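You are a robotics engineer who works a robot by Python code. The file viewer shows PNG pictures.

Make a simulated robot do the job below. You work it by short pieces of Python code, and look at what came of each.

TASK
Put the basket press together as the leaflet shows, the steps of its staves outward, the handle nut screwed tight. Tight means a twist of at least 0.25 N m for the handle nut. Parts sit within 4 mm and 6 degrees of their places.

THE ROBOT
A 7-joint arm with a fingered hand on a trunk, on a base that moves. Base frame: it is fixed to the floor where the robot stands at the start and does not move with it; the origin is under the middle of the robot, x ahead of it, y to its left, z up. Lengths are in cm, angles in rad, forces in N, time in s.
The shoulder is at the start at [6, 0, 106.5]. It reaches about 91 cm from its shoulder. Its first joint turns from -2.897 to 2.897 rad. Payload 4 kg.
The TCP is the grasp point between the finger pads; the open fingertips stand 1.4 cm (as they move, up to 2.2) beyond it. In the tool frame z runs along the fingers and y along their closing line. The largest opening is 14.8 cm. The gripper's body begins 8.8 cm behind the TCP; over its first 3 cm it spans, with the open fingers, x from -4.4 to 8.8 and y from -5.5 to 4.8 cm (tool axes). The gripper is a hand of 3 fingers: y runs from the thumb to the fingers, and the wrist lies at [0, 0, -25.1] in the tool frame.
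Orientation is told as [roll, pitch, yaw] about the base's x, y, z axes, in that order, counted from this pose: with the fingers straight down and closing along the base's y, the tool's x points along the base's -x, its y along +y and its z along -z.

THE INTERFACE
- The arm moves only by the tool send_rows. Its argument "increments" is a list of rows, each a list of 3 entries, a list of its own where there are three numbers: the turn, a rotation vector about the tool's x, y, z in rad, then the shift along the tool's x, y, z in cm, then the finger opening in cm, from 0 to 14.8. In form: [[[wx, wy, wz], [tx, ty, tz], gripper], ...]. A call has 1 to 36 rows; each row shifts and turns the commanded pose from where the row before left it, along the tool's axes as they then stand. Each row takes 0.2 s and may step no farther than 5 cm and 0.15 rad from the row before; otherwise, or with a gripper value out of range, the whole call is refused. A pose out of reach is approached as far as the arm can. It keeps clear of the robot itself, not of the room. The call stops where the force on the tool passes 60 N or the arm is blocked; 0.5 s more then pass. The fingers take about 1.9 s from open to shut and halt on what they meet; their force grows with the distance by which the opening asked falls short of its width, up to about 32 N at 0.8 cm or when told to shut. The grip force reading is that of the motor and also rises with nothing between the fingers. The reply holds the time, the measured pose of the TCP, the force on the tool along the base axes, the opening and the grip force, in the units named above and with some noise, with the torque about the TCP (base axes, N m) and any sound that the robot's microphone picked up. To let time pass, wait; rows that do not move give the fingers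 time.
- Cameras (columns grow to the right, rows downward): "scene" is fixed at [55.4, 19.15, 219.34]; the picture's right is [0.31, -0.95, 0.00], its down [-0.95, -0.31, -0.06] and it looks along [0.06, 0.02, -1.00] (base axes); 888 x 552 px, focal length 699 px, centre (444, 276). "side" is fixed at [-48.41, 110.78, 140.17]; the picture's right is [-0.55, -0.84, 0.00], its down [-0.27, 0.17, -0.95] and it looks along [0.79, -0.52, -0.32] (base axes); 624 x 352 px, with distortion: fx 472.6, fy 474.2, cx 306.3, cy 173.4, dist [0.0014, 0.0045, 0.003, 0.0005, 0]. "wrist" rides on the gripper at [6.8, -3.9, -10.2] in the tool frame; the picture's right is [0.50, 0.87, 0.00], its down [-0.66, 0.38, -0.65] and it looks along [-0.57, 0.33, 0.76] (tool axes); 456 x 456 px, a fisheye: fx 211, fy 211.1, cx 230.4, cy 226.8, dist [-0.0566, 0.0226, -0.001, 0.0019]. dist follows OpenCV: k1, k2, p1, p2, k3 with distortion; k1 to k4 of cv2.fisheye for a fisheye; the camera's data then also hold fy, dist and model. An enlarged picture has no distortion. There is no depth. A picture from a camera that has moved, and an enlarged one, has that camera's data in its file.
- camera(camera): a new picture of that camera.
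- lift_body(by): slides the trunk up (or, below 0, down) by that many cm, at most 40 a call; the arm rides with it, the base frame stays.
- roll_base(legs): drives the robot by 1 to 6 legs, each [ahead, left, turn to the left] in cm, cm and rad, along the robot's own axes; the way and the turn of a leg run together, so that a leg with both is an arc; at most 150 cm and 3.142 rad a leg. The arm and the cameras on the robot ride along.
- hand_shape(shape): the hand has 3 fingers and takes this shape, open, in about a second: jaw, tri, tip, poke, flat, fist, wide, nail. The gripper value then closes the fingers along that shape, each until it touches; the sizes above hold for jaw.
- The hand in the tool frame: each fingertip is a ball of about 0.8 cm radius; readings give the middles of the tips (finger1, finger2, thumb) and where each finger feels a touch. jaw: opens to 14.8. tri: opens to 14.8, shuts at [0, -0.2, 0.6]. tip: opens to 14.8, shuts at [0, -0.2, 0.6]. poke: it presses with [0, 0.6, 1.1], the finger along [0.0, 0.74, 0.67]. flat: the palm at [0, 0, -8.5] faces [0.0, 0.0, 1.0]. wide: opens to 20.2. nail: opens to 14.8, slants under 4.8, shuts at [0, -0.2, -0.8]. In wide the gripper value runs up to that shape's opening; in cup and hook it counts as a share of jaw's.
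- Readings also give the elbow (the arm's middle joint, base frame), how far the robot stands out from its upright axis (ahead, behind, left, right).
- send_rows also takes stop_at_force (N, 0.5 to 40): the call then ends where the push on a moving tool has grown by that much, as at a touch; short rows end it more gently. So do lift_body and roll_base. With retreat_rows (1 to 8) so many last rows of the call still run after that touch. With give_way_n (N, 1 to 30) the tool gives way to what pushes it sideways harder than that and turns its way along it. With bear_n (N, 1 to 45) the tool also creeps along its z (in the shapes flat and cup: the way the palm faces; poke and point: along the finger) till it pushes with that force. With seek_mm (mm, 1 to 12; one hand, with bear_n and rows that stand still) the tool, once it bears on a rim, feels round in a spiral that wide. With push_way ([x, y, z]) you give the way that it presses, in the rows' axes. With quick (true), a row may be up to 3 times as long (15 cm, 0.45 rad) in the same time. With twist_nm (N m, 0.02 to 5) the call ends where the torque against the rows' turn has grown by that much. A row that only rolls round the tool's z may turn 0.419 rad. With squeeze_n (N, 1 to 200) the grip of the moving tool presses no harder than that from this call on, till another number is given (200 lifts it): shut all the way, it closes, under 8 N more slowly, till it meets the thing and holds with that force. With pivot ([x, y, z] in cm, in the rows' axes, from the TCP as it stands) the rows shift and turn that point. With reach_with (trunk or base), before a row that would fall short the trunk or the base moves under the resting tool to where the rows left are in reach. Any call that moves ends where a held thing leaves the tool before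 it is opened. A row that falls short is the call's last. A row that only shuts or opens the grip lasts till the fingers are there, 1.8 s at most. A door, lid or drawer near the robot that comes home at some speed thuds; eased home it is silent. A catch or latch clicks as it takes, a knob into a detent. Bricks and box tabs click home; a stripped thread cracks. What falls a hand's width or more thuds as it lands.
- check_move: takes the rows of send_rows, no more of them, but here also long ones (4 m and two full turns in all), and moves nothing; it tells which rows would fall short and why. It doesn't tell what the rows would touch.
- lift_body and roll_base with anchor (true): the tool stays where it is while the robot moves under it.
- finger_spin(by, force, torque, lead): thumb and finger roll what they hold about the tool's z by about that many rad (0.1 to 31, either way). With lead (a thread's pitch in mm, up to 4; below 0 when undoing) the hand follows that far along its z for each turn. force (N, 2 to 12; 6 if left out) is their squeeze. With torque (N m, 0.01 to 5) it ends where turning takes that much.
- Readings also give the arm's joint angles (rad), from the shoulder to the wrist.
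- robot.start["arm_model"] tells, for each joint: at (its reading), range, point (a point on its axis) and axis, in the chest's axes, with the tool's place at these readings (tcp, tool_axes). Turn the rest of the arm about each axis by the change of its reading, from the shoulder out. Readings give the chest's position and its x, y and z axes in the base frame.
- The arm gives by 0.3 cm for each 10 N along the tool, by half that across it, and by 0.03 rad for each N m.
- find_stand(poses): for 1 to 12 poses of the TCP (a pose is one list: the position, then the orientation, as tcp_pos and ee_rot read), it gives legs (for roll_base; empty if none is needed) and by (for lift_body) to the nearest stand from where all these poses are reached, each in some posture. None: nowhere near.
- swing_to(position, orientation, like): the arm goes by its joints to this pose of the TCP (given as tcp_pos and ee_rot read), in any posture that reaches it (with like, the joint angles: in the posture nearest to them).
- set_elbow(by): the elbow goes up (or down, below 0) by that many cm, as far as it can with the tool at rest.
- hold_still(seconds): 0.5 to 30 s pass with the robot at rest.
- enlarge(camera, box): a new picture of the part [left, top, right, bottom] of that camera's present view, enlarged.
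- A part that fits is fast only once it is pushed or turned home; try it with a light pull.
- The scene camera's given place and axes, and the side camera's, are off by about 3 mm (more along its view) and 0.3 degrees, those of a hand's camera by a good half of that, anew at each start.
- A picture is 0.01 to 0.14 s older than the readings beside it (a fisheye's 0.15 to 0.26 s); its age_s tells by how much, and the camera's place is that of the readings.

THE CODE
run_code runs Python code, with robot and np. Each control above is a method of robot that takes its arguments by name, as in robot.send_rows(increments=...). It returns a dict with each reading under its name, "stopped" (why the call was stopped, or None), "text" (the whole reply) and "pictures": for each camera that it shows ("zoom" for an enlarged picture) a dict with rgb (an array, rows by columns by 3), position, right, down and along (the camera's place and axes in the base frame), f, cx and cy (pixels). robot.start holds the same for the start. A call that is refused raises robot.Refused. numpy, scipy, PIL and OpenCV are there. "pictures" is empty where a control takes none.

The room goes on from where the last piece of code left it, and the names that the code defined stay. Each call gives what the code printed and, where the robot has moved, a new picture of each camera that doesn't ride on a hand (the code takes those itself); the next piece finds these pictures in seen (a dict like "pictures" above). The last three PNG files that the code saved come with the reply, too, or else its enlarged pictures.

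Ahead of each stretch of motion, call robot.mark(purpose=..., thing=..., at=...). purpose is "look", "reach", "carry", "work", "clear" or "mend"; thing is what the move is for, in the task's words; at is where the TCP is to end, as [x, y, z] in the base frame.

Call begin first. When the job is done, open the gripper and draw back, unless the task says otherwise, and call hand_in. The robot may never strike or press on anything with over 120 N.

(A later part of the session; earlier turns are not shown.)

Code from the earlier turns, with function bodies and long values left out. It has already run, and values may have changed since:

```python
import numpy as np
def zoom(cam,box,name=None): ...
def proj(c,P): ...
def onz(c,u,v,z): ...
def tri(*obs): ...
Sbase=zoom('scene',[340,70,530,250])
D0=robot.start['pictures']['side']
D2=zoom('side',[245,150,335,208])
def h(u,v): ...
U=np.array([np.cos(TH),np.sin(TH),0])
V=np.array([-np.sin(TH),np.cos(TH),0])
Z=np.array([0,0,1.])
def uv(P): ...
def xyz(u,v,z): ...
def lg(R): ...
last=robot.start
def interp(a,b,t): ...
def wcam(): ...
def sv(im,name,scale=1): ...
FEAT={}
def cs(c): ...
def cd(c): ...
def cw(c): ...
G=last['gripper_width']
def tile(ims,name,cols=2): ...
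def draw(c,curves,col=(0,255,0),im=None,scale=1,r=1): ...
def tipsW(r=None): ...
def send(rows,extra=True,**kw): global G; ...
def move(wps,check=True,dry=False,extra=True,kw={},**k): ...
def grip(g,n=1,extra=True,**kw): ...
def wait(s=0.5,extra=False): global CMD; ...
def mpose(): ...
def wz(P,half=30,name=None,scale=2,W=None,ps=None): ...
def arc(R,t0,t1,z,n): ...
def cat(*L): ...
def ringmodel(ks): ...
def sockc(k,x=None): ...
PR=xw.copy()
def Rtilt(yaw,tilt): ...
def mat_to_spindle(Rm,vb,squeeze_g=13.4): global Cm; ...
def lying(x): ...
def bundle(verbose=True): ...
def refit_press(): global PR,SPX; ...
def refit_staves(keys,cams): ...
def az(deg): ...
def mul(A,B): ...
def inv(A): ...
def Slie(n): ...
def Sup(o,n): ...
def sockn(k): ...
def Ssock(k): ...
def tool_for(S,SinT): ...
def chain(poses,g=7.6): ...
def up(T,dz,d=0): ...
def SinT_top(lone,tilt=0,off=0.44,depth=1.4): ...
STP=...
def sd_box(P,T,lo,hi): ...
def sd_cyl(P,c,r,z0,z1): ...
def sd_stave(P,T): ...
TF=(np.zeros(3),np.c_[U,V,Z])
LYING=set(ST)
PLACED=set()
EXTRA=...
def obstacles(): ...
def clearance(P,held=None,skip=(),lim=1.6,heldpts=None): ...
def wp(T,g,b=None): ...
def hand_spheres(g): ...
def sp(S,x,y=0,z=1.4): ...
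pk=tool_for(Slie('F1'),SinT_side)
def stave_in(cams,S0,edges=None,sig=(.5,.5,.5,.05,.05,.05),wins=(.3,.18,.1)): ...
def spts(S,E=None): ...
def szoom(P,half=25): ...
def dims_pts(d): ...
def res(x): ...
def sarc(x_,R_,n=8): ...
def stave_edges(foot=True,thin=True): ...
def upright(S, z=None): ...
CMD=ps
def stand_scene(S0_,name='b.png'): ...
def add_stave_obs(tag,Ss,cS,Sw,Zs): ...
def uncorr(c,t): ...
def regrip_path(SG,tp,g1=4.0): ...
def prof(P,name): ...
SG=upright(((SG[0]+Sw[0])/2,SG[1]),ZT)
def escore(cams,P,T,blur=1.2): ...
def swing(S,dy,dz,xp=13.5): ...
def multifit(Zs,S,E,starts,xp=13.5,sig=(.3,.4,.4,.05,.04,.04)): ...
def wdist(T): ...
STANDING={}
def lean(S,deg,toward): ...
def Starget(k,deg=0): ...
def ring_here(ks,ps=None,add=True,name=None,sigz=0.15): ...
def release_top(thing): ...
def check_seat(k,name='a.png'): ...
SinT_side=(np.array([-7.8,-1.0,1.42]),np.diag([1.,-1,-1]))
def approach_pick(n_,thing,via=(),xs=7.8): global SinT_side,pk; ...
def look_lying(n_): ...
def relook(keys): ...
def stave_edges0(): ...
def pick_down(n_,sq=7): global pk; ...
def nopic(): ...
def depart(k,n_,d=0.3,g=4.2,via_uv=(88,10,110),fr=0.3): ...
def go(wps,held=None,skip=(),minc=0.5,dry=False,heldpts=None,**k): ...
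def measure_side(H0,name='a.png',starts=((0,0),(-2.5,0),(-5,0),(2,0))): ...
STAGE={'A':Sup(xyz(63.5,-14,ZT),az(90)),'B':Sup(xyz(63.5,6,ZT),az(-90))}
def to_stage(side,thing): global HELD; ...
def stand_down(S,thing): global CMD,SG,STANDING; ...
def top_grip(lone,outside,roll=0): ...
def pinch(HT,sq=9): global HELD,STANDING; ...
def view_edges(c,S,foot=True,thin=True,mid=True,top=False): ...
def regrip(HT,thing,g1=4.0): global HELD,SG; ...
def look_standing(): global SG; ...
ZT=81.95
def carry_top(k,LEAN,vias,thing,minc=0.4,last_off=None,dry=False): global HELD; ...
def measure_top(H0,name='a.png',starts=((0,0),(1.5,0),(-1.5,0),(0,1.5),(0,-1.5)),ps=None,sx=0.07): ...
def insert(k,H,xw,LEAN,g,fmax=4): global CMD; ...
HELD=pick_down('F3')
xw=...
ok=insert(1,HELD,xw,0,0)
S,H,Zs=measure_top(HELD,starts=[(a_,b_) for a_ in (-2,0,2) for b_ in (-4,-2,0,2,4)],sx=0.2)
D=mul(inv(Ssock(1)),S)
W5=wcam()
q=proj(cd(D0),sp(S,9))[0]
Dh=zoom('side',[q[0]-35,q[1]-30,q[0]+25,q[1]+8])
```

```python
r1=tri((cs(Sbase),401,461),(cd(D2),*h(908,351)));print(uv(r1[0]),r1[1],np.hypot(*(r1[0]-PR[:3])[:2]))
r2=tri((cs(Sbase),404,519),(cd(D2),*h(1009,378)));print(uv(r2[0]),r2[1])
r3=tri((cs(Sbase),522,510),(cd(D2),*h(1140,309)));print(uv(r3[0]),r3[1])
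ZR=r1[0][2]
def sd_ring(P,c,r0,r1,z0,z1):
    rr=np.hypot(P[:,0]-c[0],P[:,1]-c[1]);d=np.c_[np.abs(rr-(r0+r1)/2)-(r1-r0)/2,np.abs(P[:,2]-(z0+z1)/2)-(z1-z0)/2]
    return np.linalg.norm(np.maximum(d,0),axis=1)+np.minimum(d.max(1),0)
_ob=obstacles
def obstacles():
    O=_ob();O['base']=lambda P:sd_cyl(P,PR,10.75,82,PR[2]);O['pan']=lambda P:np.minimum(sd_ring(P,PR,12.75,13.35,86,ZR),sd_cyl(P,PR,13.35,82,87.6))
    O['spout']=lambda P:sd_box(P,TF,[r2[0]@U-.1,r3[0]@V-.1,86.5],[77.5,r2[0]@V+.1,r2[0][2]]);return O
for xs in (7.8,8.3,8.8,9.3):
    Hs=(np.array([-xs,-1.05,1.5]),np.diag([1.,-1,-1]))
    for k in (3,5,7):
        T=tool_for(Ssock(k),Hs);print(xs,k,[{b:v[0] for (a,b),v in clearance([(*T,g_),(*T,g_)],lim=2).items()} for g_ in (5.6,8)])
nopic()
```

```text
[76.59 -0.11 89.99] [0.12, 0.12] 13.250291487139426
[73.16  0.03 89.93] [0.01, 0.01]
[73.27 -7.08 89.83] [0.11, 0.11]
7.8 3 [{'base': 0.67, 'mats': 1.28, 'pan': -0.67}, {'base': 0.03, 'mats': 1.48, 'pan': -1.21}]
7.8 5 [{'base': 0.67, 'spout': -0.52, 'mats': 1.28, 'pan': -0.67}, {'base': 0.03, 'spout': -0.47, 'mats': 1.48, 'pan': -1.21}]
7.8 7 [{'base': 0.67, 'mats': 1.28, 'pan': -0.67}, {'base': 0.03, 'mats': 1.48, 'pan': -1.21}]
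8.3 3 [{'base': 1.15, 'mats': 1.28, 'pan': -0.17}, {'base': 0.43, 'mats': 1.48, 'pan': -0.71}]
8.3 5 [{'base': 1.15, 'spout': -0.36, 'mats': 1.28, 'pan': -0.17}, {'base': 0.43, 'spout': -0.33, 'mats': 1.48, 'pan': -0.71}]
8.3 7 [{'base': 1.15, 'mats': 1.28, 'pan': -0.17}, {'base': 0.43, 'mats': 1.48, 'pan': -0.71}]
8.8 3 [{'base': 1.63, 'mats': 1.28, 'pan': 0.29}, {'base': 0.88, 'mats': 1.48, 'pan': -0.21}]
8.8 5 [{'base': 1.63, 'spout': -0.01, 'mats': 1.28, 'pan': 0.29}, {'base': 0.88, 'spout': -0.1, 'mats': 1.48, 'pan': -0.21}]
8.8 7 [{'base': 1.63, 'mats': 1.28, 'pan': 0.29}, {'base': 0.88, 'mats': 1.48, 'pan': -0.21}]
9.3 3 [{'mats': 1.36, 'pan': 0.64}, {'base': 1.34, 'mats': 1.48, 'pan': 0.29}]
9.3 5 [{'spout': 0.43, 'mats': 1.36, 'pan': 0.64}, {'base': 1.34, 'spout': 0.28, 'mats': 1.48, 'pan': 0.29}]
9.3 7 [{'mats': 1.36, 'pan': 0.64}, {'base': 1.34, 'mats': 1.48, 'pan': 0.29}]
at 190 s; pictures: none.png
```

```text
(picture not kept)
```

```python
relook(['F4'])
approach_pick('F4','stave 4',xs=8.5,via=[wp(up(CMD,1.5),3.8,0.5),wp(up(CMD,8.5,-0.4*U),3.8,0.3),(xyz(86,8,111.5),interp((*CMD,0),(*tool_for(Slie('F4'),SinT_side),0),0.3)[1],5.5)])
HELD=pick_down('F4')
def carry_side(k,side,vias,thing,dry=False):
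    global HELD
    ins=tool_for(Ssock(k),HELD);robot.mark(purpose='carry',thing=thing,at=up(ins,0.9)[0].tolist());print('   wrist dist',wdist(up(ins,0.9)))
    a=(*CMD,0);m=(*tool_for(STAGE[side],HELD),0);b=(*ins,0)
    def ori(f): return interp(a,m,f)[1] if f<=1 else interp(m,b,f-1)[1]
    wps=[wp(up(CMD,4),5.4)]+[(xyz(*q),ori(f),5.4) for q,f in vias]+[wp(up(ins,6,0.8*sockn(k)),5.4),wp(up(ins,2.8),5.4)]
    go(wps,held=HELD,skip=('trayL',),speed=0.9,ease=3,extra=False,minc=0.45,dry=dry)
    if dry: return
    if last['stopped']: raise RuntimeError('stopped')
    wait(0.6);S,HELD=measure_side(HELD);return S
V3=[((66,34,96),0.15),((70,0,103),0.85),((81,-15,103.5),1.7)]
carry_side(3,'B',V3,'stave 4',dry=True);nopic()
```

```text
F4 moved [ 0. -0. -0.] -0.01 0.008 44 used
20 rows; near: {'hand-stave0': (0.67, 0.01), 'hand-stave1': (0.5, 0.01), 'hand-F4': (1.42, 1.0)}
t 194.8 | uv [65.02 42.24 87.38] rot [-0.005, 0.001, 0.347] F [0.4, -1.3, 0.7] T [-0.01, 0.02, -0.02] w 6.88 gf 0.1 
   at [65.   42.26 87.42] meas-cmd [-0.39  0.24 -0.07] [-5.  2.  5.] mrad
t 195.3 | uv [65.02 42.25 87.41] rot [-0.005, 0.001, 0.347] F [-1.0, 0.6, 0.4] T [0.01, 0.01, 0.01] w 6.88 gf 0.1 
  >> mean force : [0.26, -0.19, 0.19]
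   stave fit: shift [-0.16  0.1  -0.  ] turn deg [-0.   -0.    0.08] res 0.013 49
t 197.4 | uv [65.27 41.83 84.26] rot [-0.005, 0.001, 0.347] F [-0.4, -0.2, -0.8] T [0.03, 0.05, -0.05] w 7.0 gf 0.1 | STOP: stopped in row 5: the force on the tool changed by as much as was asked; the commanded pose now lies on the row's line, as far along as the tool got
t 198.9 | uv [65.27 41.83 84.28] rot [-0.005, 0.001, 0.347] F [0.4, 0.6, 0.4] T [-0.04, 0.01, -0.03] w 5.51 gf 5.5 
  tips [[2.65, 1.79, 0.54], [-2.66, 1.78, 0.5], [-0.02, -3.7, 0.64]] q [-0.892, 0.876, -0.059, 1.672, 0.077, 0.6, -0.738] chest [ 26.69   4.89 115.43] head -0.2
  >> mean force : [0.03, 0.09, -0.39]
  >> touch : [[2.68, 1.29, 0.49], [-2.72, 1.15, 0.46], [0.01, -3.18, 0.61]]
   at [65.29 41.84 84.34] meas-cmd [0.   0.01 0.02] [-0.  0.  0.] mrad
   wrist dist 65.65
25 rows; near: {'hand-table': (1.24, 0.01), 'held-table': (1.13, 0.01), 'held-B4': (0.93, 0.04), 'hand-F5': (0.62, 0.01), 'held-mats': (0.67, 1.0), 'held-base': (1.0, 1.0)}
ok 25 rows
at 199 s; pictures: scene, side, none.png
```

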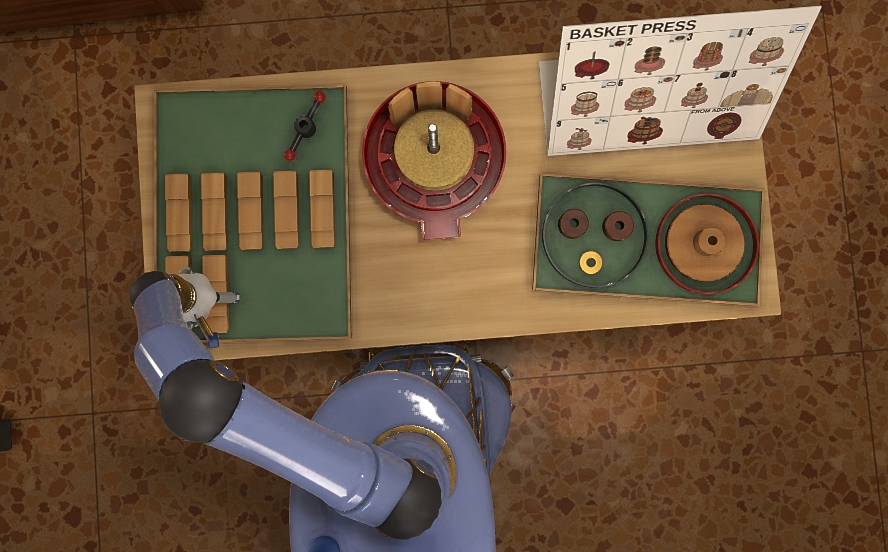

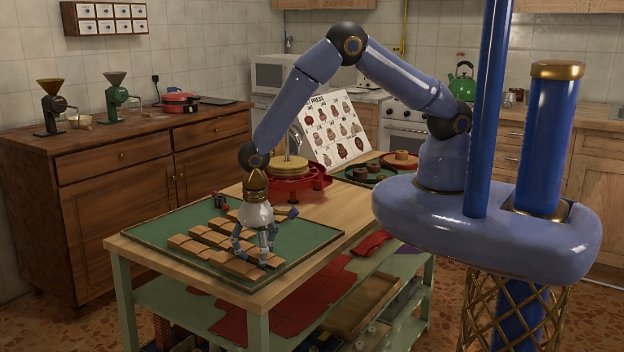

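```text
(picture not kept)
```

```python
S=carry_side(3,'B',V3,'stave 4')
xw=ring_here([2,4],name='b.png',add=False)
```

```text
wrist dist 65.65
25 rows; near: {'hand-table': (1.24, 0.01), 'held-table': (1.13, 0.01), 'held-B4': (0.93, 0.04), 'hand-F5': (0.62, 0.01), 'held-mats': (0.67, 1.0), 'held-base': (1.0, 1.0)}
t 204.4 | uv [ 87.25 -12.9   99.02] rot [2.46, 1.562, 0.979] F [0.0, -0.8, -0.4] T [0.0, -0.02, 0.03] w 5.45 gf 2.2 
  >> touch : [[2.68, 1.14, 0.47], [-2.65, 1.16, 0.51], [-0.04, -3.16, 0.61]]
   at [ 87.29 -12.97  98.99] meas-cmd [-0.12 -0.15 -0.07] [ 5. -4. -2.] mrad
t 205.0 | uv [ 87.29 -12.98  99.2 ] rot [2.348, 1.564, 0.868] F [0.8, -0.1, -0.6] T [-0.02, 0.01, -0.01] w 5.4 gf 3.1 
  >> mean force : [0.18, -0.06, -0.55]
  >> touch : [[2.75, 1.36, 0.43], [-2.58, 1.17, 0.53], [0.02, -3.2, 0.64]]
   scores [(np.float64(14.2), 0, 0), (np.float64(14.2), -2.5, 0), (np.float64(14.2), 2, 0), (np.float64(11.5), -5, 0)]
   in hand [-8.66 -1.1   1.61] [-0.38 -0.19 -1.26] foot [ 86.78 -11.04  90.49] axis [0.014, -0.012, 1.0] n az -107.7
   ring [89.52 -3.53 89.39] 22.78 0.014 66 vs [89.41 -3.46 89.37]
at 205 s; pictures: scene, side, a.png, b.png
```

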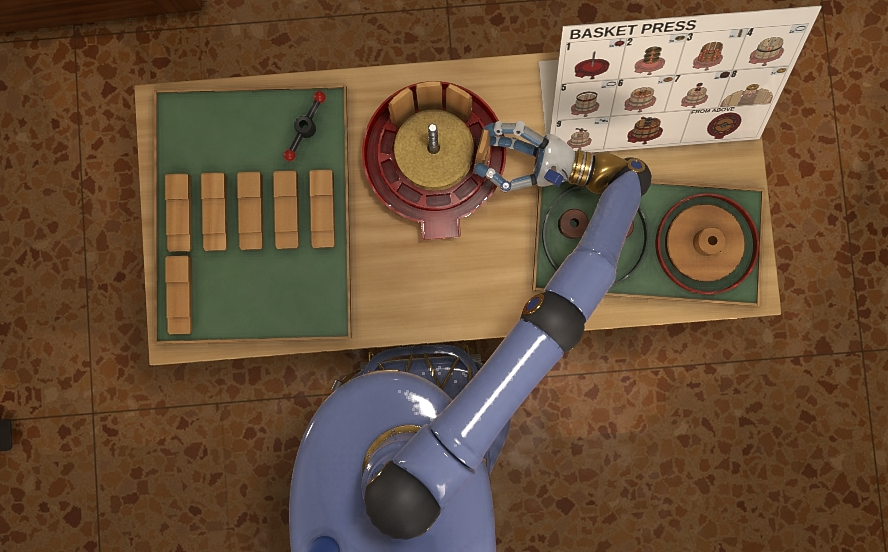

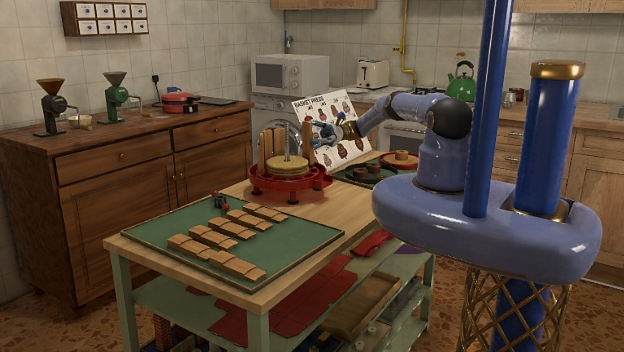

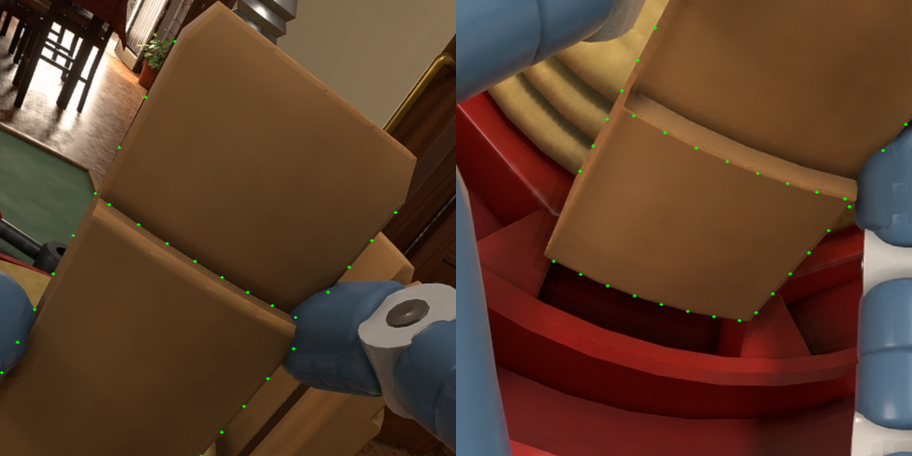

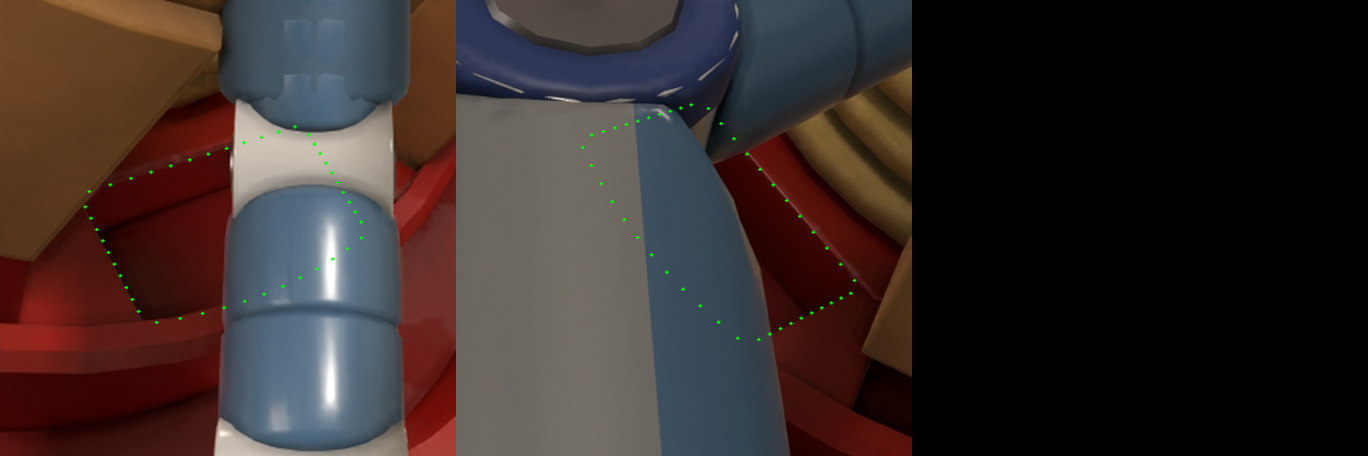

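```python
def insert_side(k,xw,thing,g,gap=0.85):
    global CMD
    d=sockc(k,xw)-sockc(k);d[2]=0;print('   socket shift',uv(d))
    St=Ssock(k);St=(St[0]+d,St[1]);ins=tool_for(St,HELD);CMD=mpose()
    go([wp(up(ins,2.2),g),wp(up(ins,1.6),g),wp(up(ins,gap),g)],speed=0.2,kw=dict(stop_at_force=3),extra=False,minc=0.3)
    fz=sp(mul(mpose(),HELD),0,0,1.1)[2];print('   foot z',fz.round(2),'socket top',PR[2].round(2))
    return fz<PR[2]-0.75
def release_side(thing):
    robot.mark(purpose='clear',thing=thing,at=(CMD[0]-2*CMD[1][:,2]+4*Z).tolist())
    send([[[0,0,0],[0,0,0],g_] for g_ in (7.3,7.3,7.3)],extra=False)
def check_seat_side(k,name='a.png'):
    ps=mpose();W5=wcam();S=Ssock(k)
    Zs=[cw(wz(sp(S,12.0),62,W=W5,ps=ps)),cw(wz(sp(S,3.5),50,W=W5,ps=ps))];E=view_edges(Zs[0],S,foot=False);keep=E[0][:,0]>2.2;E=(E[0][keep],E[1][keep])
    S1=multifit(Zs,S,E,[(0,0),(2,0),(-2,0)],xp=0.9,sig=(.4,.3,.3,.03,.05,.05));D=mul(inv(S),S1)
    print('   seat',k,'foot (up,tang,rad)',D[0],'turn deg',np.degrees(lg(D[1])))
    if name: tile([draw(z_,[spts(S1,E)]) for z_ in Zs],name)
if insert_side(3,xw,'stave 4',5.4):
    release_side('stave 4');PLACED.add(3);check_seat_side(3)
```

```text
socket shift [ 0.06 -0.06  0.  ]
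5 rows; near: {'hand-pan': (0.99, 1.0), 'hand-mats': (1.57, 1.0)}
t 206.6 | uv [ 87.53 -13.07  97.03] rot [1.538, 1.553, 0.059] F [0.0, 0.4, -0.5] T [-0.03, 0.01, -0.02] w 5.46 gf 4.7 
  >> touch : [[2.67, 1.24, 0.55], [-2.57, 1.03, 0.64], [-0.02, -3.22, 0.6]]
   at [ 87.54 -13.11  96.97] meas-cmd [ 0.07 -0.12 -0.14] [ 3.  4. -5.] mrad
   foot z 88.28 socket top 89.37
t 208.2 | uv [ 87.54 -13.06  97.03] rot [1.563, 1.555, 0.081] F [0.2, -0.8, 0.2] T [0.01, -0.03, 0.01] w 7.27 gf 0.2 
  >> mean force : [0.1, -0.16, -0.2]
   at [ 87.54 -13.11  96.96] meas-cmd [ 0.04 -0.05 -0.07] [ 2.  3. -4.] mrad
   scores [(np.float64(12.7), 2, 0), (np.float64(12.7), -2, 0), (np.float64(12.7), 0, 0)]
   seat 3 foot (up,tang,rad) [-0.03 -0.18 -0.78] turn deg [-0.11 -4.53  0.25]
at 208 s; pictures: scene, side, a.png
```

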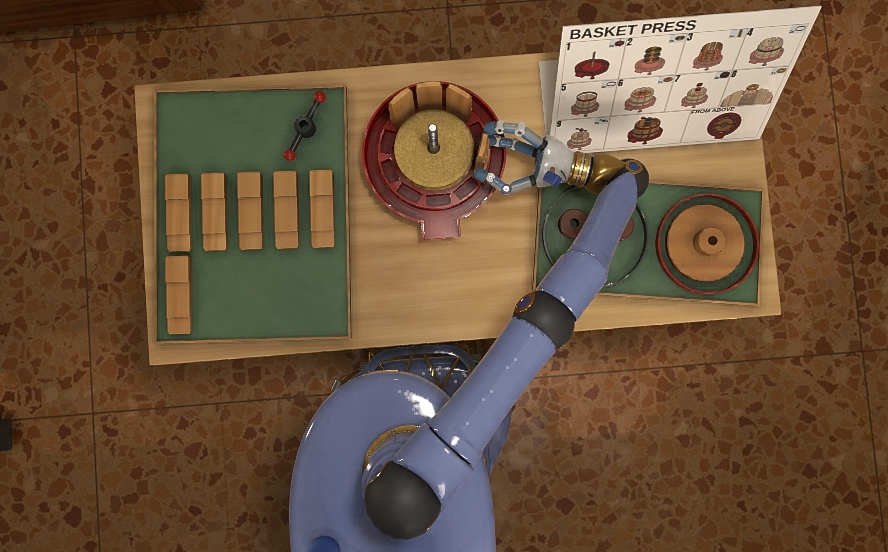

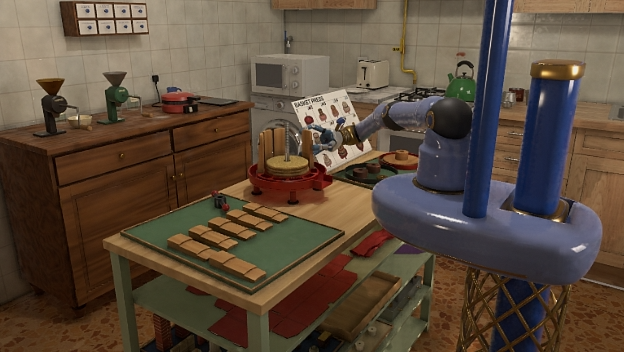

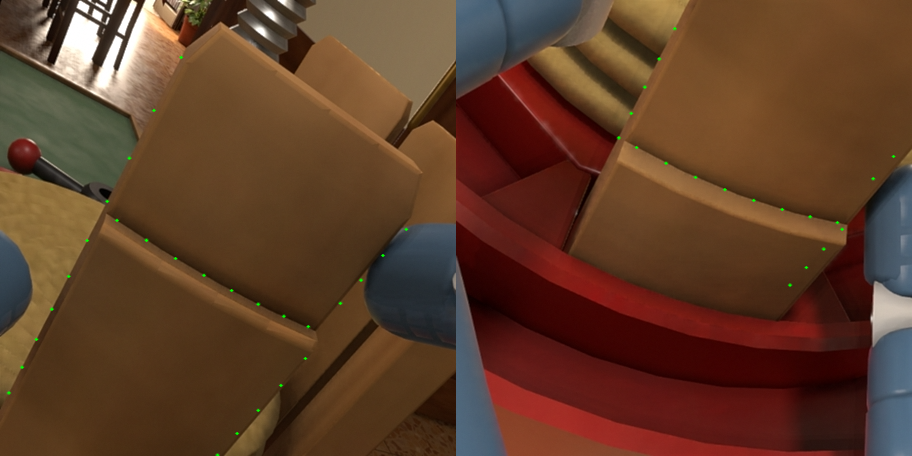

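```python
print(STAGE); print(EXTRA); print(FEAT)
print({k:(uv(Slie(k)[0]).round(2)) for k in LYING})
```

```text
{'A': (array([64.03, 11.31, 82.  ]), array([[ 0.  ,  0.92, -0.38],
       [ 0.  ,  0.38,  0.92],
       [ 1.  , -0.  ,  0.  ]])), 'B': (array([56.4 , 29.79, 82.  ]), array([[ 0.  , -0.92,  0.38],
       [ 0.  , -0.38, -0.92],
       [ 1.  ,  0.  ,  0.  ]]))}
{'blackhoop': <function <lambda> at 0x7fe3867fd260>, 'blocks': <function <lambda> at 0x7fe3867fe020>, 'redhoop': <function <lambda> at 0x7fe3867fe200>, 'hub': <function <lambda> at 0x7fe3867fdbc0>, 'nut': <function <lambda> at 0x7fe3867fe2a0>}
{'F2a': array([53.48, 48.79, 84.43]), 'F2b': array([51.99, 52.97, 84.46]), 'F2c': array([47.02, 46.47, 83.97]), 'F2d': array([45.54, 50.53, 84.58]), 'F5s1botL': array([44.89, 72.62, 84.45]), 'F5s1botR': array([46.38, 68.51, 84.42]), 'F5s1topL': array([44.9 , 72.65, 84.88]), 'F5s1topR': array([46.39, 68.5 , 84.87]), 'F5s2botL': array([38.45, 70.34, 83.99]), 'F5s2botR': array([39.93, 66.23, 83.99]), 'b1': array([80.1 ,  1.43, 85.69]), 'b2': array([82.33, -6.96, 85.7 ]), 'ball1': array([88.39, 56.03, 84.89]), 'ball2': array([75.7 , 57.92, 84.91]), 'hub': array([ 84.55, -24.04,  87.89]), 'i30': array([86.9 , 23.18, 89.39]), 'i31': array([82.33, 22.78, 89.38]), 'i40': array([81.82, 22.93, 89.38]), 'i41': array([77.92, 25.24, 89.43]), 'i50': array([77.51, 25.72, 89.4 ]), 'i51': array([75.75, 29.9 , 89.38]), 'i61': array([76.67, 34.9 , 89.52]), 'i70': array([76.98, 35.37, 89.51]), 'mat3': array([76.05, 73.03, 86.48]), 'nut': array([82.06, 56.97, 86.06]), 'o30': array([87.08, 21.19, 89.39]), 'o31': array([82.53, 20.79, 89.43]), 'o40': array([80.79, 21.22, 89.36]), 'o41': array([76.85, 23.57, 89.44]), 'o50': array([75.7 , 24.93, 89.34]), 'o51': array([73.9 , 29.12, 89.3 ]),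 'o61': array([74.74, 35.36, 89.51]), 'o70': array([75.75, 36.9 , 89.51]), 'sp': array([ 84.  ,  30.91, 106.4 ]), 'w': array([74.08, -4.25, 83.61]), 's2': array([89.93, 24.09, 89.36]), 's3': array([84.77, 21.88, 89.31]), 's4': array([79.27, 23.14, 89.35]), 's5': array([75.58, 27.38, 89.38]), 's6': array([75.08, 32.98, 89.39]), 's7': array([77.97, 37.8 , 89.38]), 's8': array([83.15, 40.01, 89.41]), 'st1a': array([63.61, 11.91, 94.93]), 'st1b': array([63.19, 12.68, 83.94])}
{'B5': array([90.2 , 46.79, 82.87]), 'B4': array([89.84, 39.78, 82.87]), 'B3': array([89.5 , 32.77, 82.87]), 'B2': array([89.16, 25.77, 82.87]), 'B1': array([88.81, 18.77, 82.87]), 'F5': array([74.19, 47.6 , 82.87])}
at 208 s; pictures: none, as the robot has not moved
```

```python
sc=robot.camera(camera='scene')['pictures']['scene'];sd=robot.camera(camera='side')['pictures']['side']
from PIL import Image
Image.fromarray(sc['rgb']).save('a.png');Image.fromarray(sd['rgb']).save('b.png')
z_=szoom(PR+Z*5,70);Image.fromarray(z_['rgb']).save('c.png')
```

```text
Traceback (most recent call last):
  File "code96", line 5, in <module>
    z_=szoom(PR+Z*5,70);Image.fromarray(z_['rgb']).save('c.png')
             ~~^~~~
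ValueError: operands could not be broadcast together with shapes (4,) (3,)
at 208 s; pictures: a.png, b.png
```

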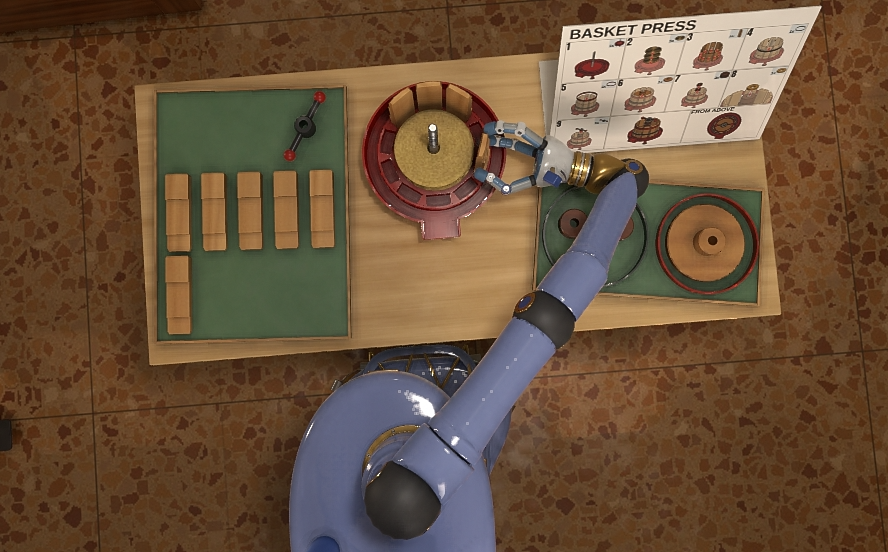

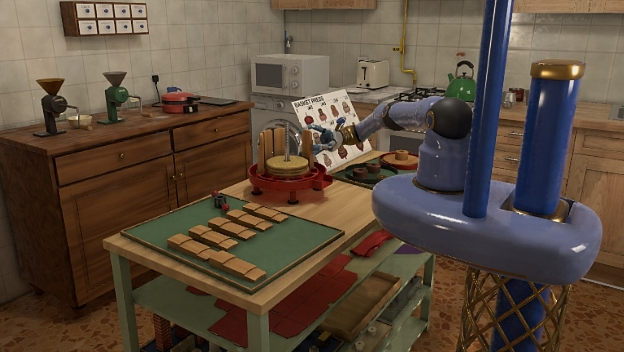

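```python
z_=szoom(PR[:3]+Z*5,60);Image.fromarray(z_['rgb']).save('c.png')
q=proj(cd(D0),PR[:3]+Z*6)[0];z2=zoom('side',[q[0]-60,q[1]-35,q[0]+60,q[1]+35]);sv(z2['rgb'],'b.png',1.5)
```

```text
at 208 s; pictures: c.png, b.png
```

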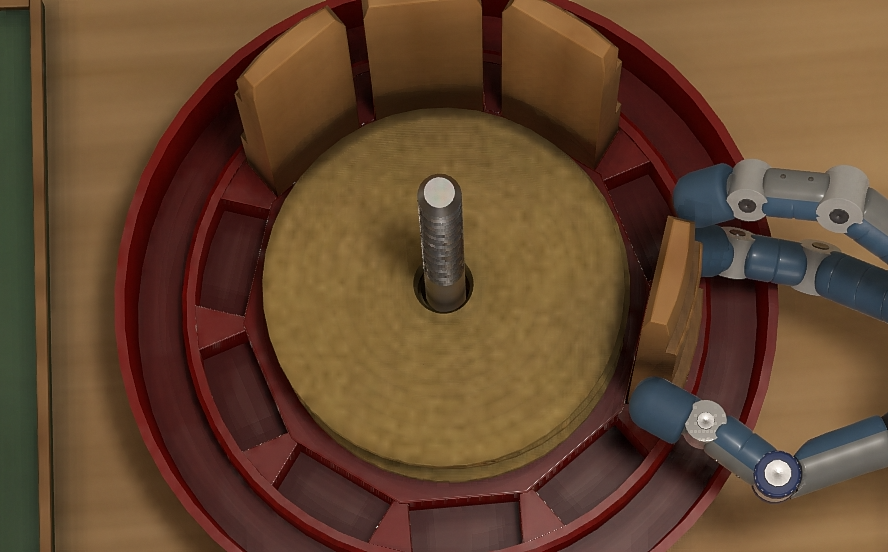

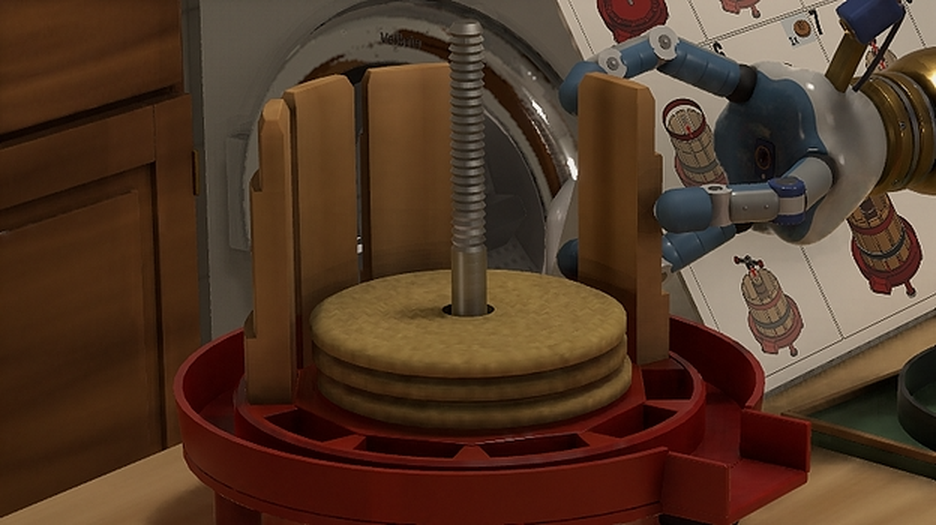

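```python
def seat_fixed(k,name='a.png',fit=True):
    S=Ssock(k)
    c1=cs(szoom(sp(S,9),34));q=proj(cd(D0),sp(S,8))[0];c2=cd(zoom('side',[q[0]-55,q[1]-31,q[0]+55,q[1]+31]))
    ims=[]
    for c in (c1,c2):
        E=view_edges(c,S,foot=False,top=True);ims.append(draw(c,[spts(S,E)],r=1.2))
    tile(ims,name,1)
seat_fixed(3)
```

```text
at 208 s; pictures: a.png
```

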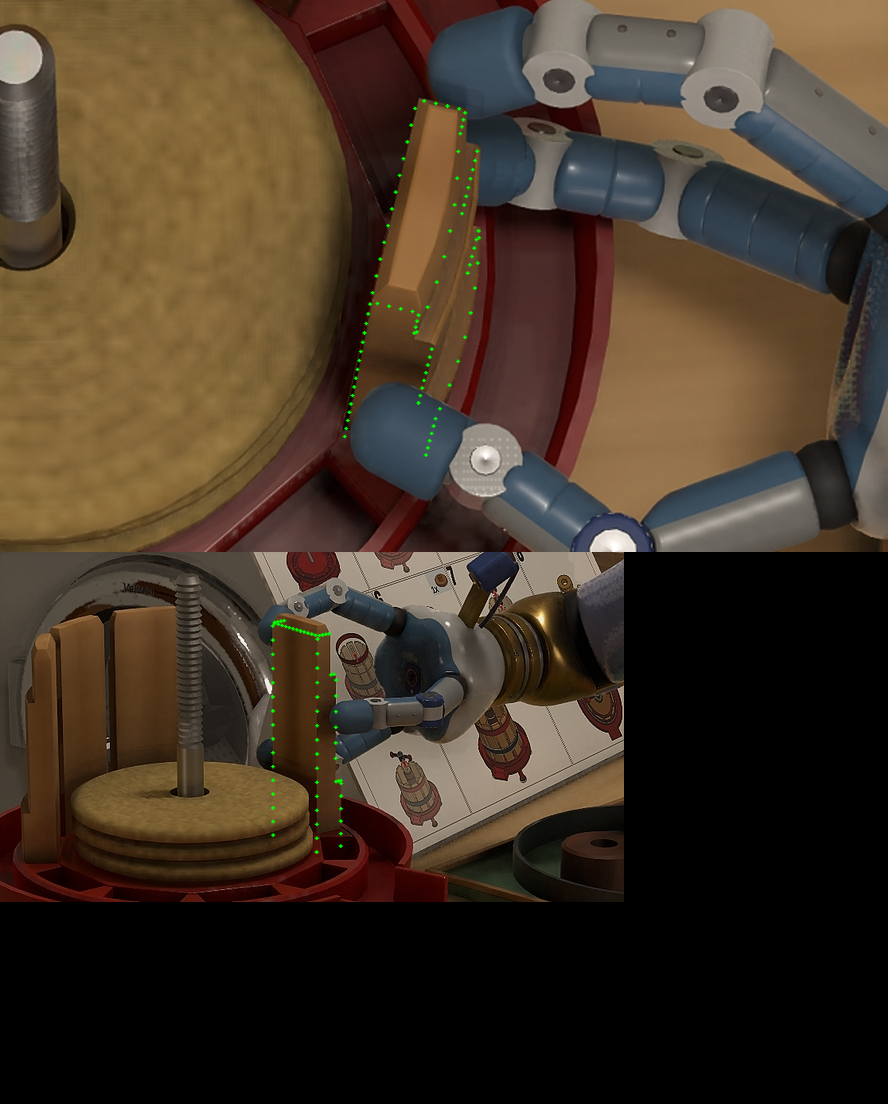

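```python
relook(['F5','B1'])
GS=4.8
def carry_side(k,side,vias,thing,dry=False,minc=0.45):
    global HELD
    ins=tool_for(Ssock(k),HELD);robot.mark(purpose='carry',thing=thing,at=up(ins,0.9)[0].tolist());print('   wrist dist',wdist(up(ins,0.9)))
    a=(*CMD,0);m=(*tool_for(STAGE[side],HELD),0);b=(*ins,0)
    def ori(f): return interp(a,m,f)[1] if f<=1 else interp(m,b,f-1)[1]
    wps=[wp(up(CMD,4),GS)]+[(xyz(*q),ori(f),GS) for q,f in vias]+[wp(up(ins,6,0.8*sockn(k)),GS),wp(up(ins,2.8),GS)]
    go(wps,held=HELD,skip=('trayL',),speed=0.9,ease=3,extra=False,minc=minc,dry=dry)
    if dry: return
    if last['stopped']: raise RuntimeError('stopped')
    wait(0.6);S,HELD=measure_side(HELD);return S
def pick_down(n_,sq=7):
    global pk
    wait(0.5);S1=look_lying(n_);S0_=Slie(n_)
    S1=((S1[0]*0.6+S0_[0]*0.4),S1[1]);pk=tool_for(S1,SinT_side)
    move([wp(up(pk,2.0),7.1),wp(up(pk,-0.45),7.1)],speed=0.3,kw=dict(stop_at_force=2.5),extra=False)
    if abs(CMD[0][2]-pk[0][2])>0.35: raise RuntimeError('not on the floor')
    grip(GS,n=2,squeeze_n=sq);LYING.discard(n_)
    return mul(inv(mpose()),S1)
def to_stage(side,thing):
    global HELD
    st=tool_for(STAGE[side],HELD);robot.mark(purpose='carry',thing=thing,at=st[0].tolist())
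    a=(*CMD,0);b=(*st,0);m1=interp(a,b,0.12);m2=interp(a,b,0.9)
    go([wp(up(CMD,4),GS),(np.r_[m1[0][:2],94.0],m1[1],GS),(np.r_[m2[0][:2],96],m2[1],GS),wp(up(st,1.8),GS)],held=HELD,skip=('trayL',),speed=0.9,ease=3,extra=False)
    if last['stopped']: raise RuntimeError('stopped')
    wait(0.5);S,HELD=measure_side(HELD);return S
def stand_down(S,thing):
    global CMD,SG,STANDING
    st=tool_for(upright(S,ZT),HELD);CMD=mpose()
    move([wp(up(st,0.6),GS),wp(up(st,-0.5),GS)],speed=0.2,kw=dict(stop_at_force=1.8),extra=False)
    fz=mul(mpose(),HELD)[0][2];print('   foot z',fz.round(2))
    if not last['stopped'] or abs(fz-ZT)>0.3: raise RuntimeError('no table contact')
    robot.mark(purpose='clear',thing=thing,at=(CMD[0]-3*CMD[1][:,2]).tolist())
    send([[[0,0,0],[0,0,0],g_] for g_ in (6.4,7.1,7.8,8.4,8.4)],extra=False)
    Sw,_=measure_side(HELD,name=None,starts=((0,0),(2,0),(-2,0)))
    if Sw[1][2,0]<0.9995: raise RuntimeError('not plumb')
    SG=upright(Sw,ZT);STANDING={'standing':SG}
print(uv(CMD[0]),uv(mpose()[0]),G,PLACED)
SinT_side=(np.array([-8.5,-1.0,1.42]),np.diag([1.,-1,-1]));pk=tool_for(Slie('F5'),SinT_side)
a=(*CMD,0);b=(*pk,0);o=lambda f:interp(a,b,f)[1]
via=[(CMD[0]+0.5*sockn(3)+0.6*Z,CMD[1],8.2,0.4),(CMD[0]+1.9*sockn(3)+4.0*Z,CMD[1],8.2),(xyz(83,-15.5,106),o(0.05),8),(xyz(72,-6,106),o(0.3),7.1),(xyz(66,22,102),o(0.75),7.1)]
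P=go(via+[wp(up(pk,11),7.1),wp(up(pk,3.2),7.1)],speed=0.95,extra=False,minc=0.25,dry=True)
print([wdist(p) for p in P[:12]])
```

```text
F5 moved [-0.   -0.01 -0.  ] -0.07 0.001 44 used
B1 moved [-0.02 -0.   -0.  ] -0.01 0.004 44 used
[ 87.52 -13.08  97.  ] [ 87.54 -13.11  96.96] 7.3 {0, 9, 3, 1}
25 rows; near: {'hand-stave3': (0.22, 0.01), 'hand-pan': (0.67, 0.01), 'hand-F5': (1.42, 1.0)}
ok 25 rows
[65.94, 65.95, 65.74, 64.63, 62.8, 60.68, 58.35, 55.89, 53.39, 50.89, 48.44, 46.13]
at 208 s; pictures: scene, side, 642_zoom.png, 643_zoom.png
```

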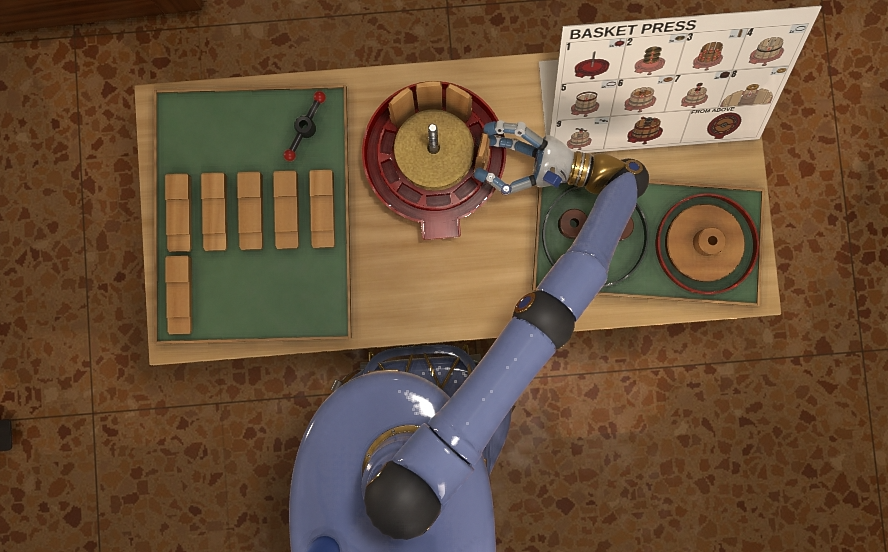

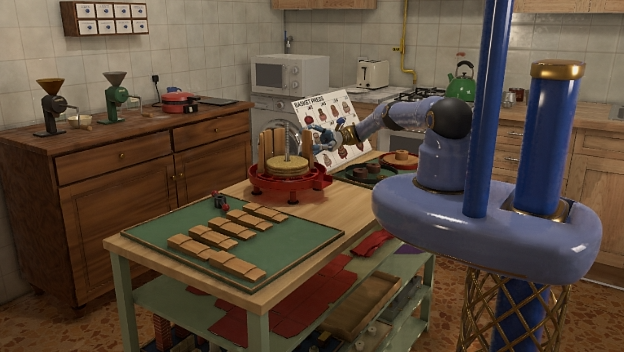

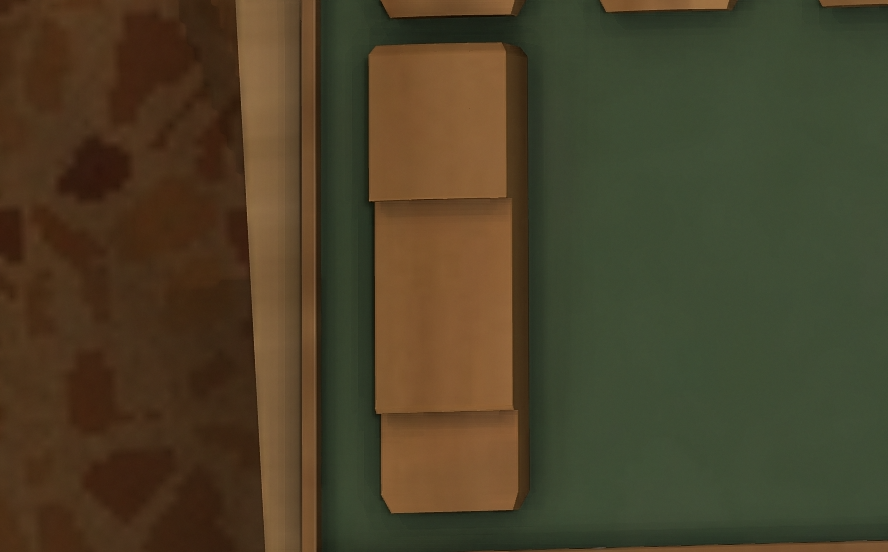

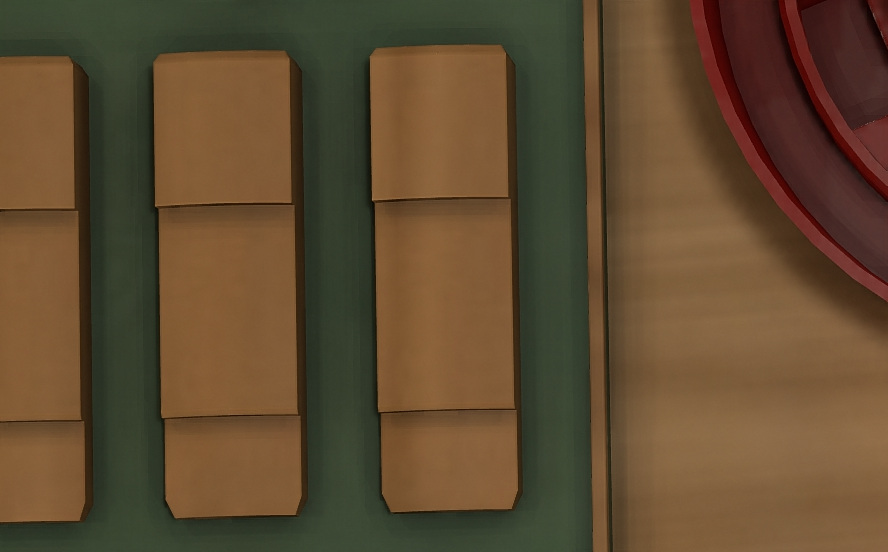

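```python
P=[(*up(pk,3.2),7.1),(*pk,7.1)]
print(clearance(P,skip=('table',)))
print(uv(tipsW()[0]) if False else '')
H=hand_spheres(7.1);print(uv(pk[0]+H[0,:3]@pk[1].T),uv(pk[0]+H[7,:3]@pk[1].T))
c=cs(szoom(sp(Slie('F5'),7.5),46))
for px in [(318,200),(303,200),(318,420),(303,420)]:
    print(px,[uv(onz(c,*px,z)).round(2) for z in (82.87,83.5,84)])
```

```text
{('hand', 'F5'): (0.15, 1.0), ('hand', 'trayL'): (0.07, 1.0)}

[61.97 51.47 83.84] [69.75 51.07 83.84]
(318, 200) [array([69.56, 52.47, 82.87]), array([69.51, 52.21, 83.5 ]), array([69.47, 52.  , 84.  ])]
(303, 200) [array([69.6 , 52.95, 82.87]), array([69.55, 52.69, 83.5 ]), array([69.5 , 52.49, 84.  ])]
(318, 420) [array([62.42, 52.84, 82.87]), array([62.4 , 52.58, 83.5 ]), array([62.38, 52.38, 84.  ])]
(303, 420) [array([62.45, 53.33, 82.87]), array([62.43, 53.07, 83.5 ]), array([62.42, 52.86, 84.  ])]
at 208 s; pictures: 647_zoom.png
```

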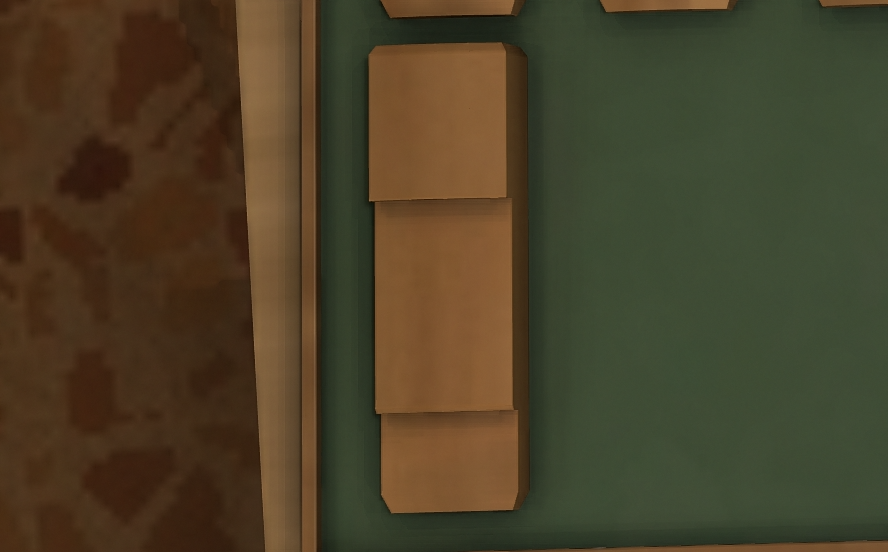

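```python
approach_pick('F5','stave 5',via=via,xs=8.5)
print(last['stopped'],uv(mpose()[0]),uv(CMD[0]))
seat_fixed(3)
```

```text
25 rows; near: {'hand-stave3': (0.22, 0.01), 'hand-pan': (0.67, 0.01), 'hand-F5': (1.42, 1.0)}
t 213.7 | uv [65.23 48.92 87.33] rot [-0.005, -0.006, 0.346] F [0.7, 1.0, 0.5] T [-0.01, 0.01, -0.02] w 7.07 gf 0.0 
   at [65.32 48.92 87.42] meas-cmd [-0.42 -0.1  -0.07] [-4. -6.  5.] mrad
None [65.32 48.92 87.42] [65.53 48.97 87.46]
at 214 s; pictures: scene, side, a.png
```

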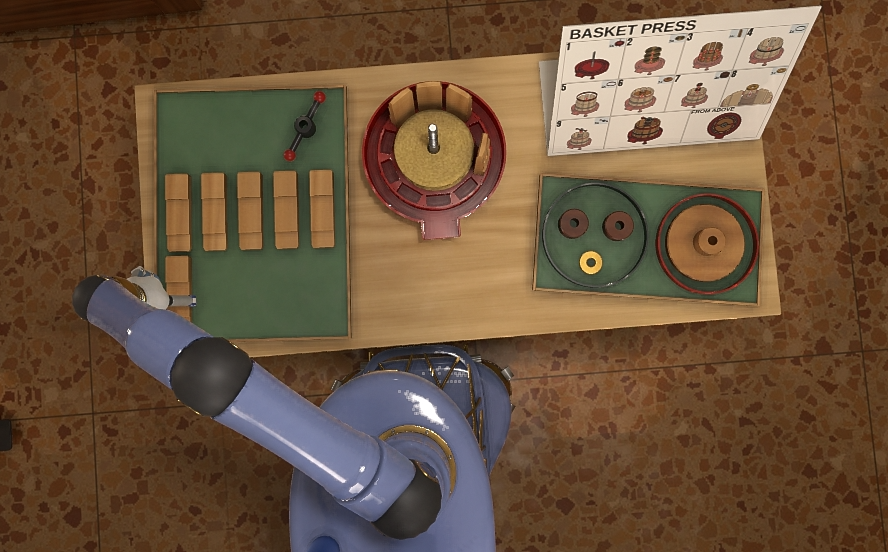

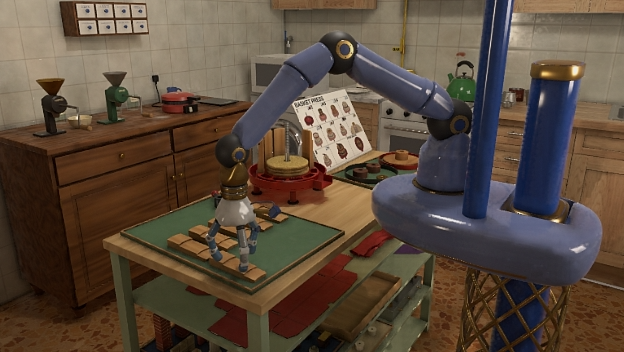

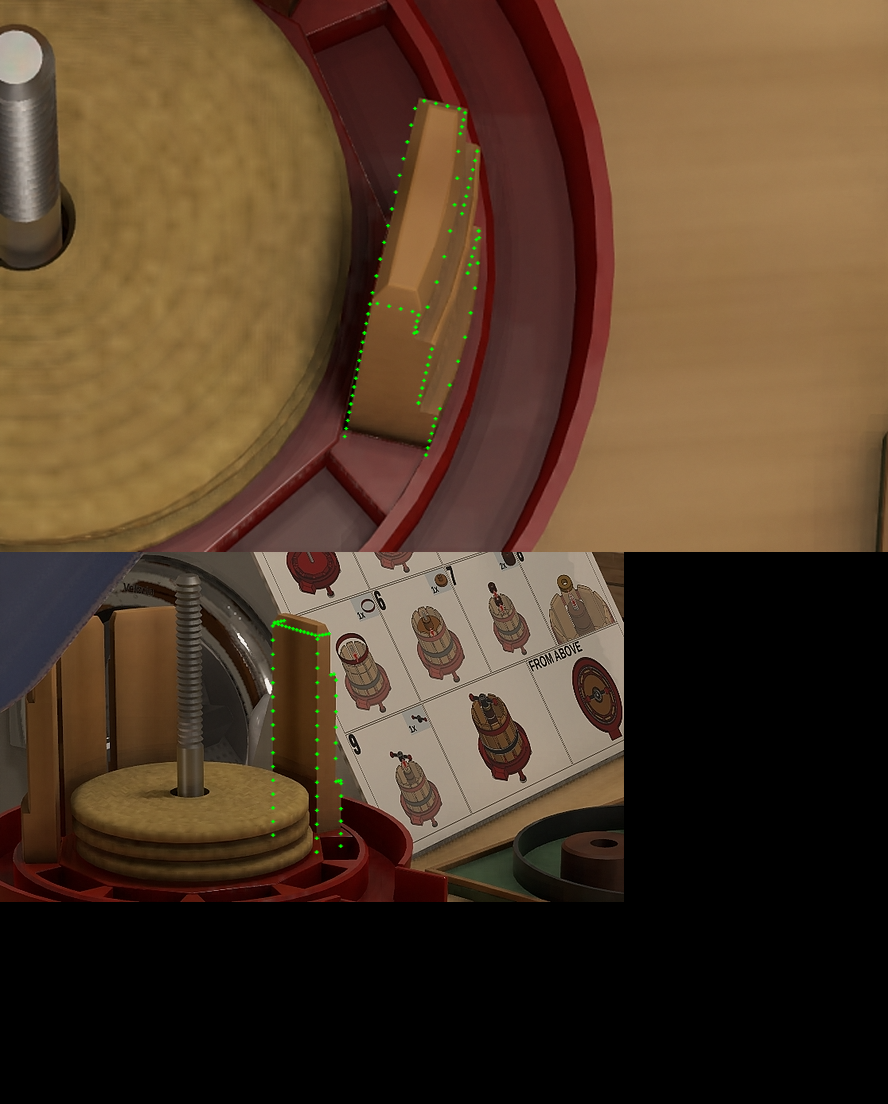

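```python
HELD=pick_down('F5');print(HELD[0],np.degrees(lg(SinT_side[1].T@HELD[1])))
ins=tool_for(Ssock(7),HELD);print(uv(ins[0]))
vias=[((66.5,44,95),0.15),((76,22,102),0.95),((83,11,104),1.7)]
carry_side(7,'A',vias,'stave 5',dry=True)
```

```text
t 214.2 | uv [65.26 48.9  87.34] rot [-0.002, -0.005, 0.344] F [0.7, 0.1, -0.3] T [-0.03, 0.0, 0.03] w 7.07 gf 0.0 
  >> mean force : [0.31, -0.01, -0.22]
   stave fit: shift [-0.12  0.13 -0.  ] turn deg [-0.   -0.    0.04] res 0.01 48
t 216.4 | uv [65.69 49.01 84.25] rot [-0.002, -0.005, 0.344] F [-0.7, -0.3, 1.3] T [0.02, 0.05, 0.02] w 7.08 gf 0.2 | STOP: stopped in row 5: the force on the tool changed by as much as was asked; the commanded pose now lies on the row's line, as far along as the tool got
  >> touch : [[3.94, 2.13, 1.5], None, None]
t 217.6 | uv [65.72 48.74 84.32] rot [-0.002, -0.005, 0.344] F [0.1, 0.0, -0.1] T [0.01, 0.02, -0.02] w 5.69 gf 7.2 
  tips [[2.71, 1.75, 0.41], [-2.68, 1.85, 0.39], [0.01, -3.83, 0.57]] q [-0.764, 1.016, 0.265, 1.393, -0.332, 0.775, -0.379] chest [ 26.71   4.93 115.44] head -0.2
  >> mean force : [-0.26, -0.15, 0.53]
  >> touch : [[2.68, 1.17, 0.46], [-2.77, 1.06, 0.49], [0.0, -3.16, 0.62]]
   at [65.81 48.83 84.35] meas-cmd [ 0.06 -0.07  0.05] [-1. -1.  1.] mrad
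[-8.49 -0.92  1.53] [-0.14 -0.32 -0.18]
[85.51  5.3  96.07]
   wrist dist 54.03
26 rows; near: {'hand-table': (1.22, 0.01), 'held-table': (1.11, 0.01), 'held-B5': (1.0, 0.05), 'held-mats': (0.67, 1.0), 'held-base': (1.0, 1.0)}
CHECK: would fall short: row 11, 12, 13, 14, 15, 16, 17 (row 11: joint 6 at its end (1 is at the shoulder); short by 0.4 cm and 0.035 rad; another posture of the arm reaches the last pose; with reach_with the robot looks for a place from which the rows are in reach)
fingertips at the last pose, as now bent (base frame): [[76.0, 36.1, 101.3], [76.0, 36.1, 95.9], [80.3, 39.7, 98.6]]
Traceback (most recent call last):
  File "code102", line 5, in <module>
    carry_side(7,'A',vias,'stave 5',dry=True)
    ~~~~~~~~~~^^^^^^^^^^^^^^^^^^^^^^^^^^^^^^^
  File "code99", line 10, in carry_side
    go(wps,held=HELD,skip=('trayL',),speed=0.9,ease=3,extra=False,minc=minc,dry=dry)
    ~~^^^^^^^^^^^^^^^^^^^^^^^^^^^^^^^^^^^^^^^^^^^^^^^^^^^^^^^^^^^^^^^^^^^^^^^^^^^^^^
  File "code78", line 7, in go
    return move(wps,dry=dry,**k)
  File "code33", line 24, in move
    if check!='warn': raise RuntimeError('reach')
                      ^^^^^^^^^^^^^^^^^^^^^^^^^^^
RuntimeError: reach
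at 218 s; pictures: scene, side, 658_zoom.png, 659_zoom.png
```

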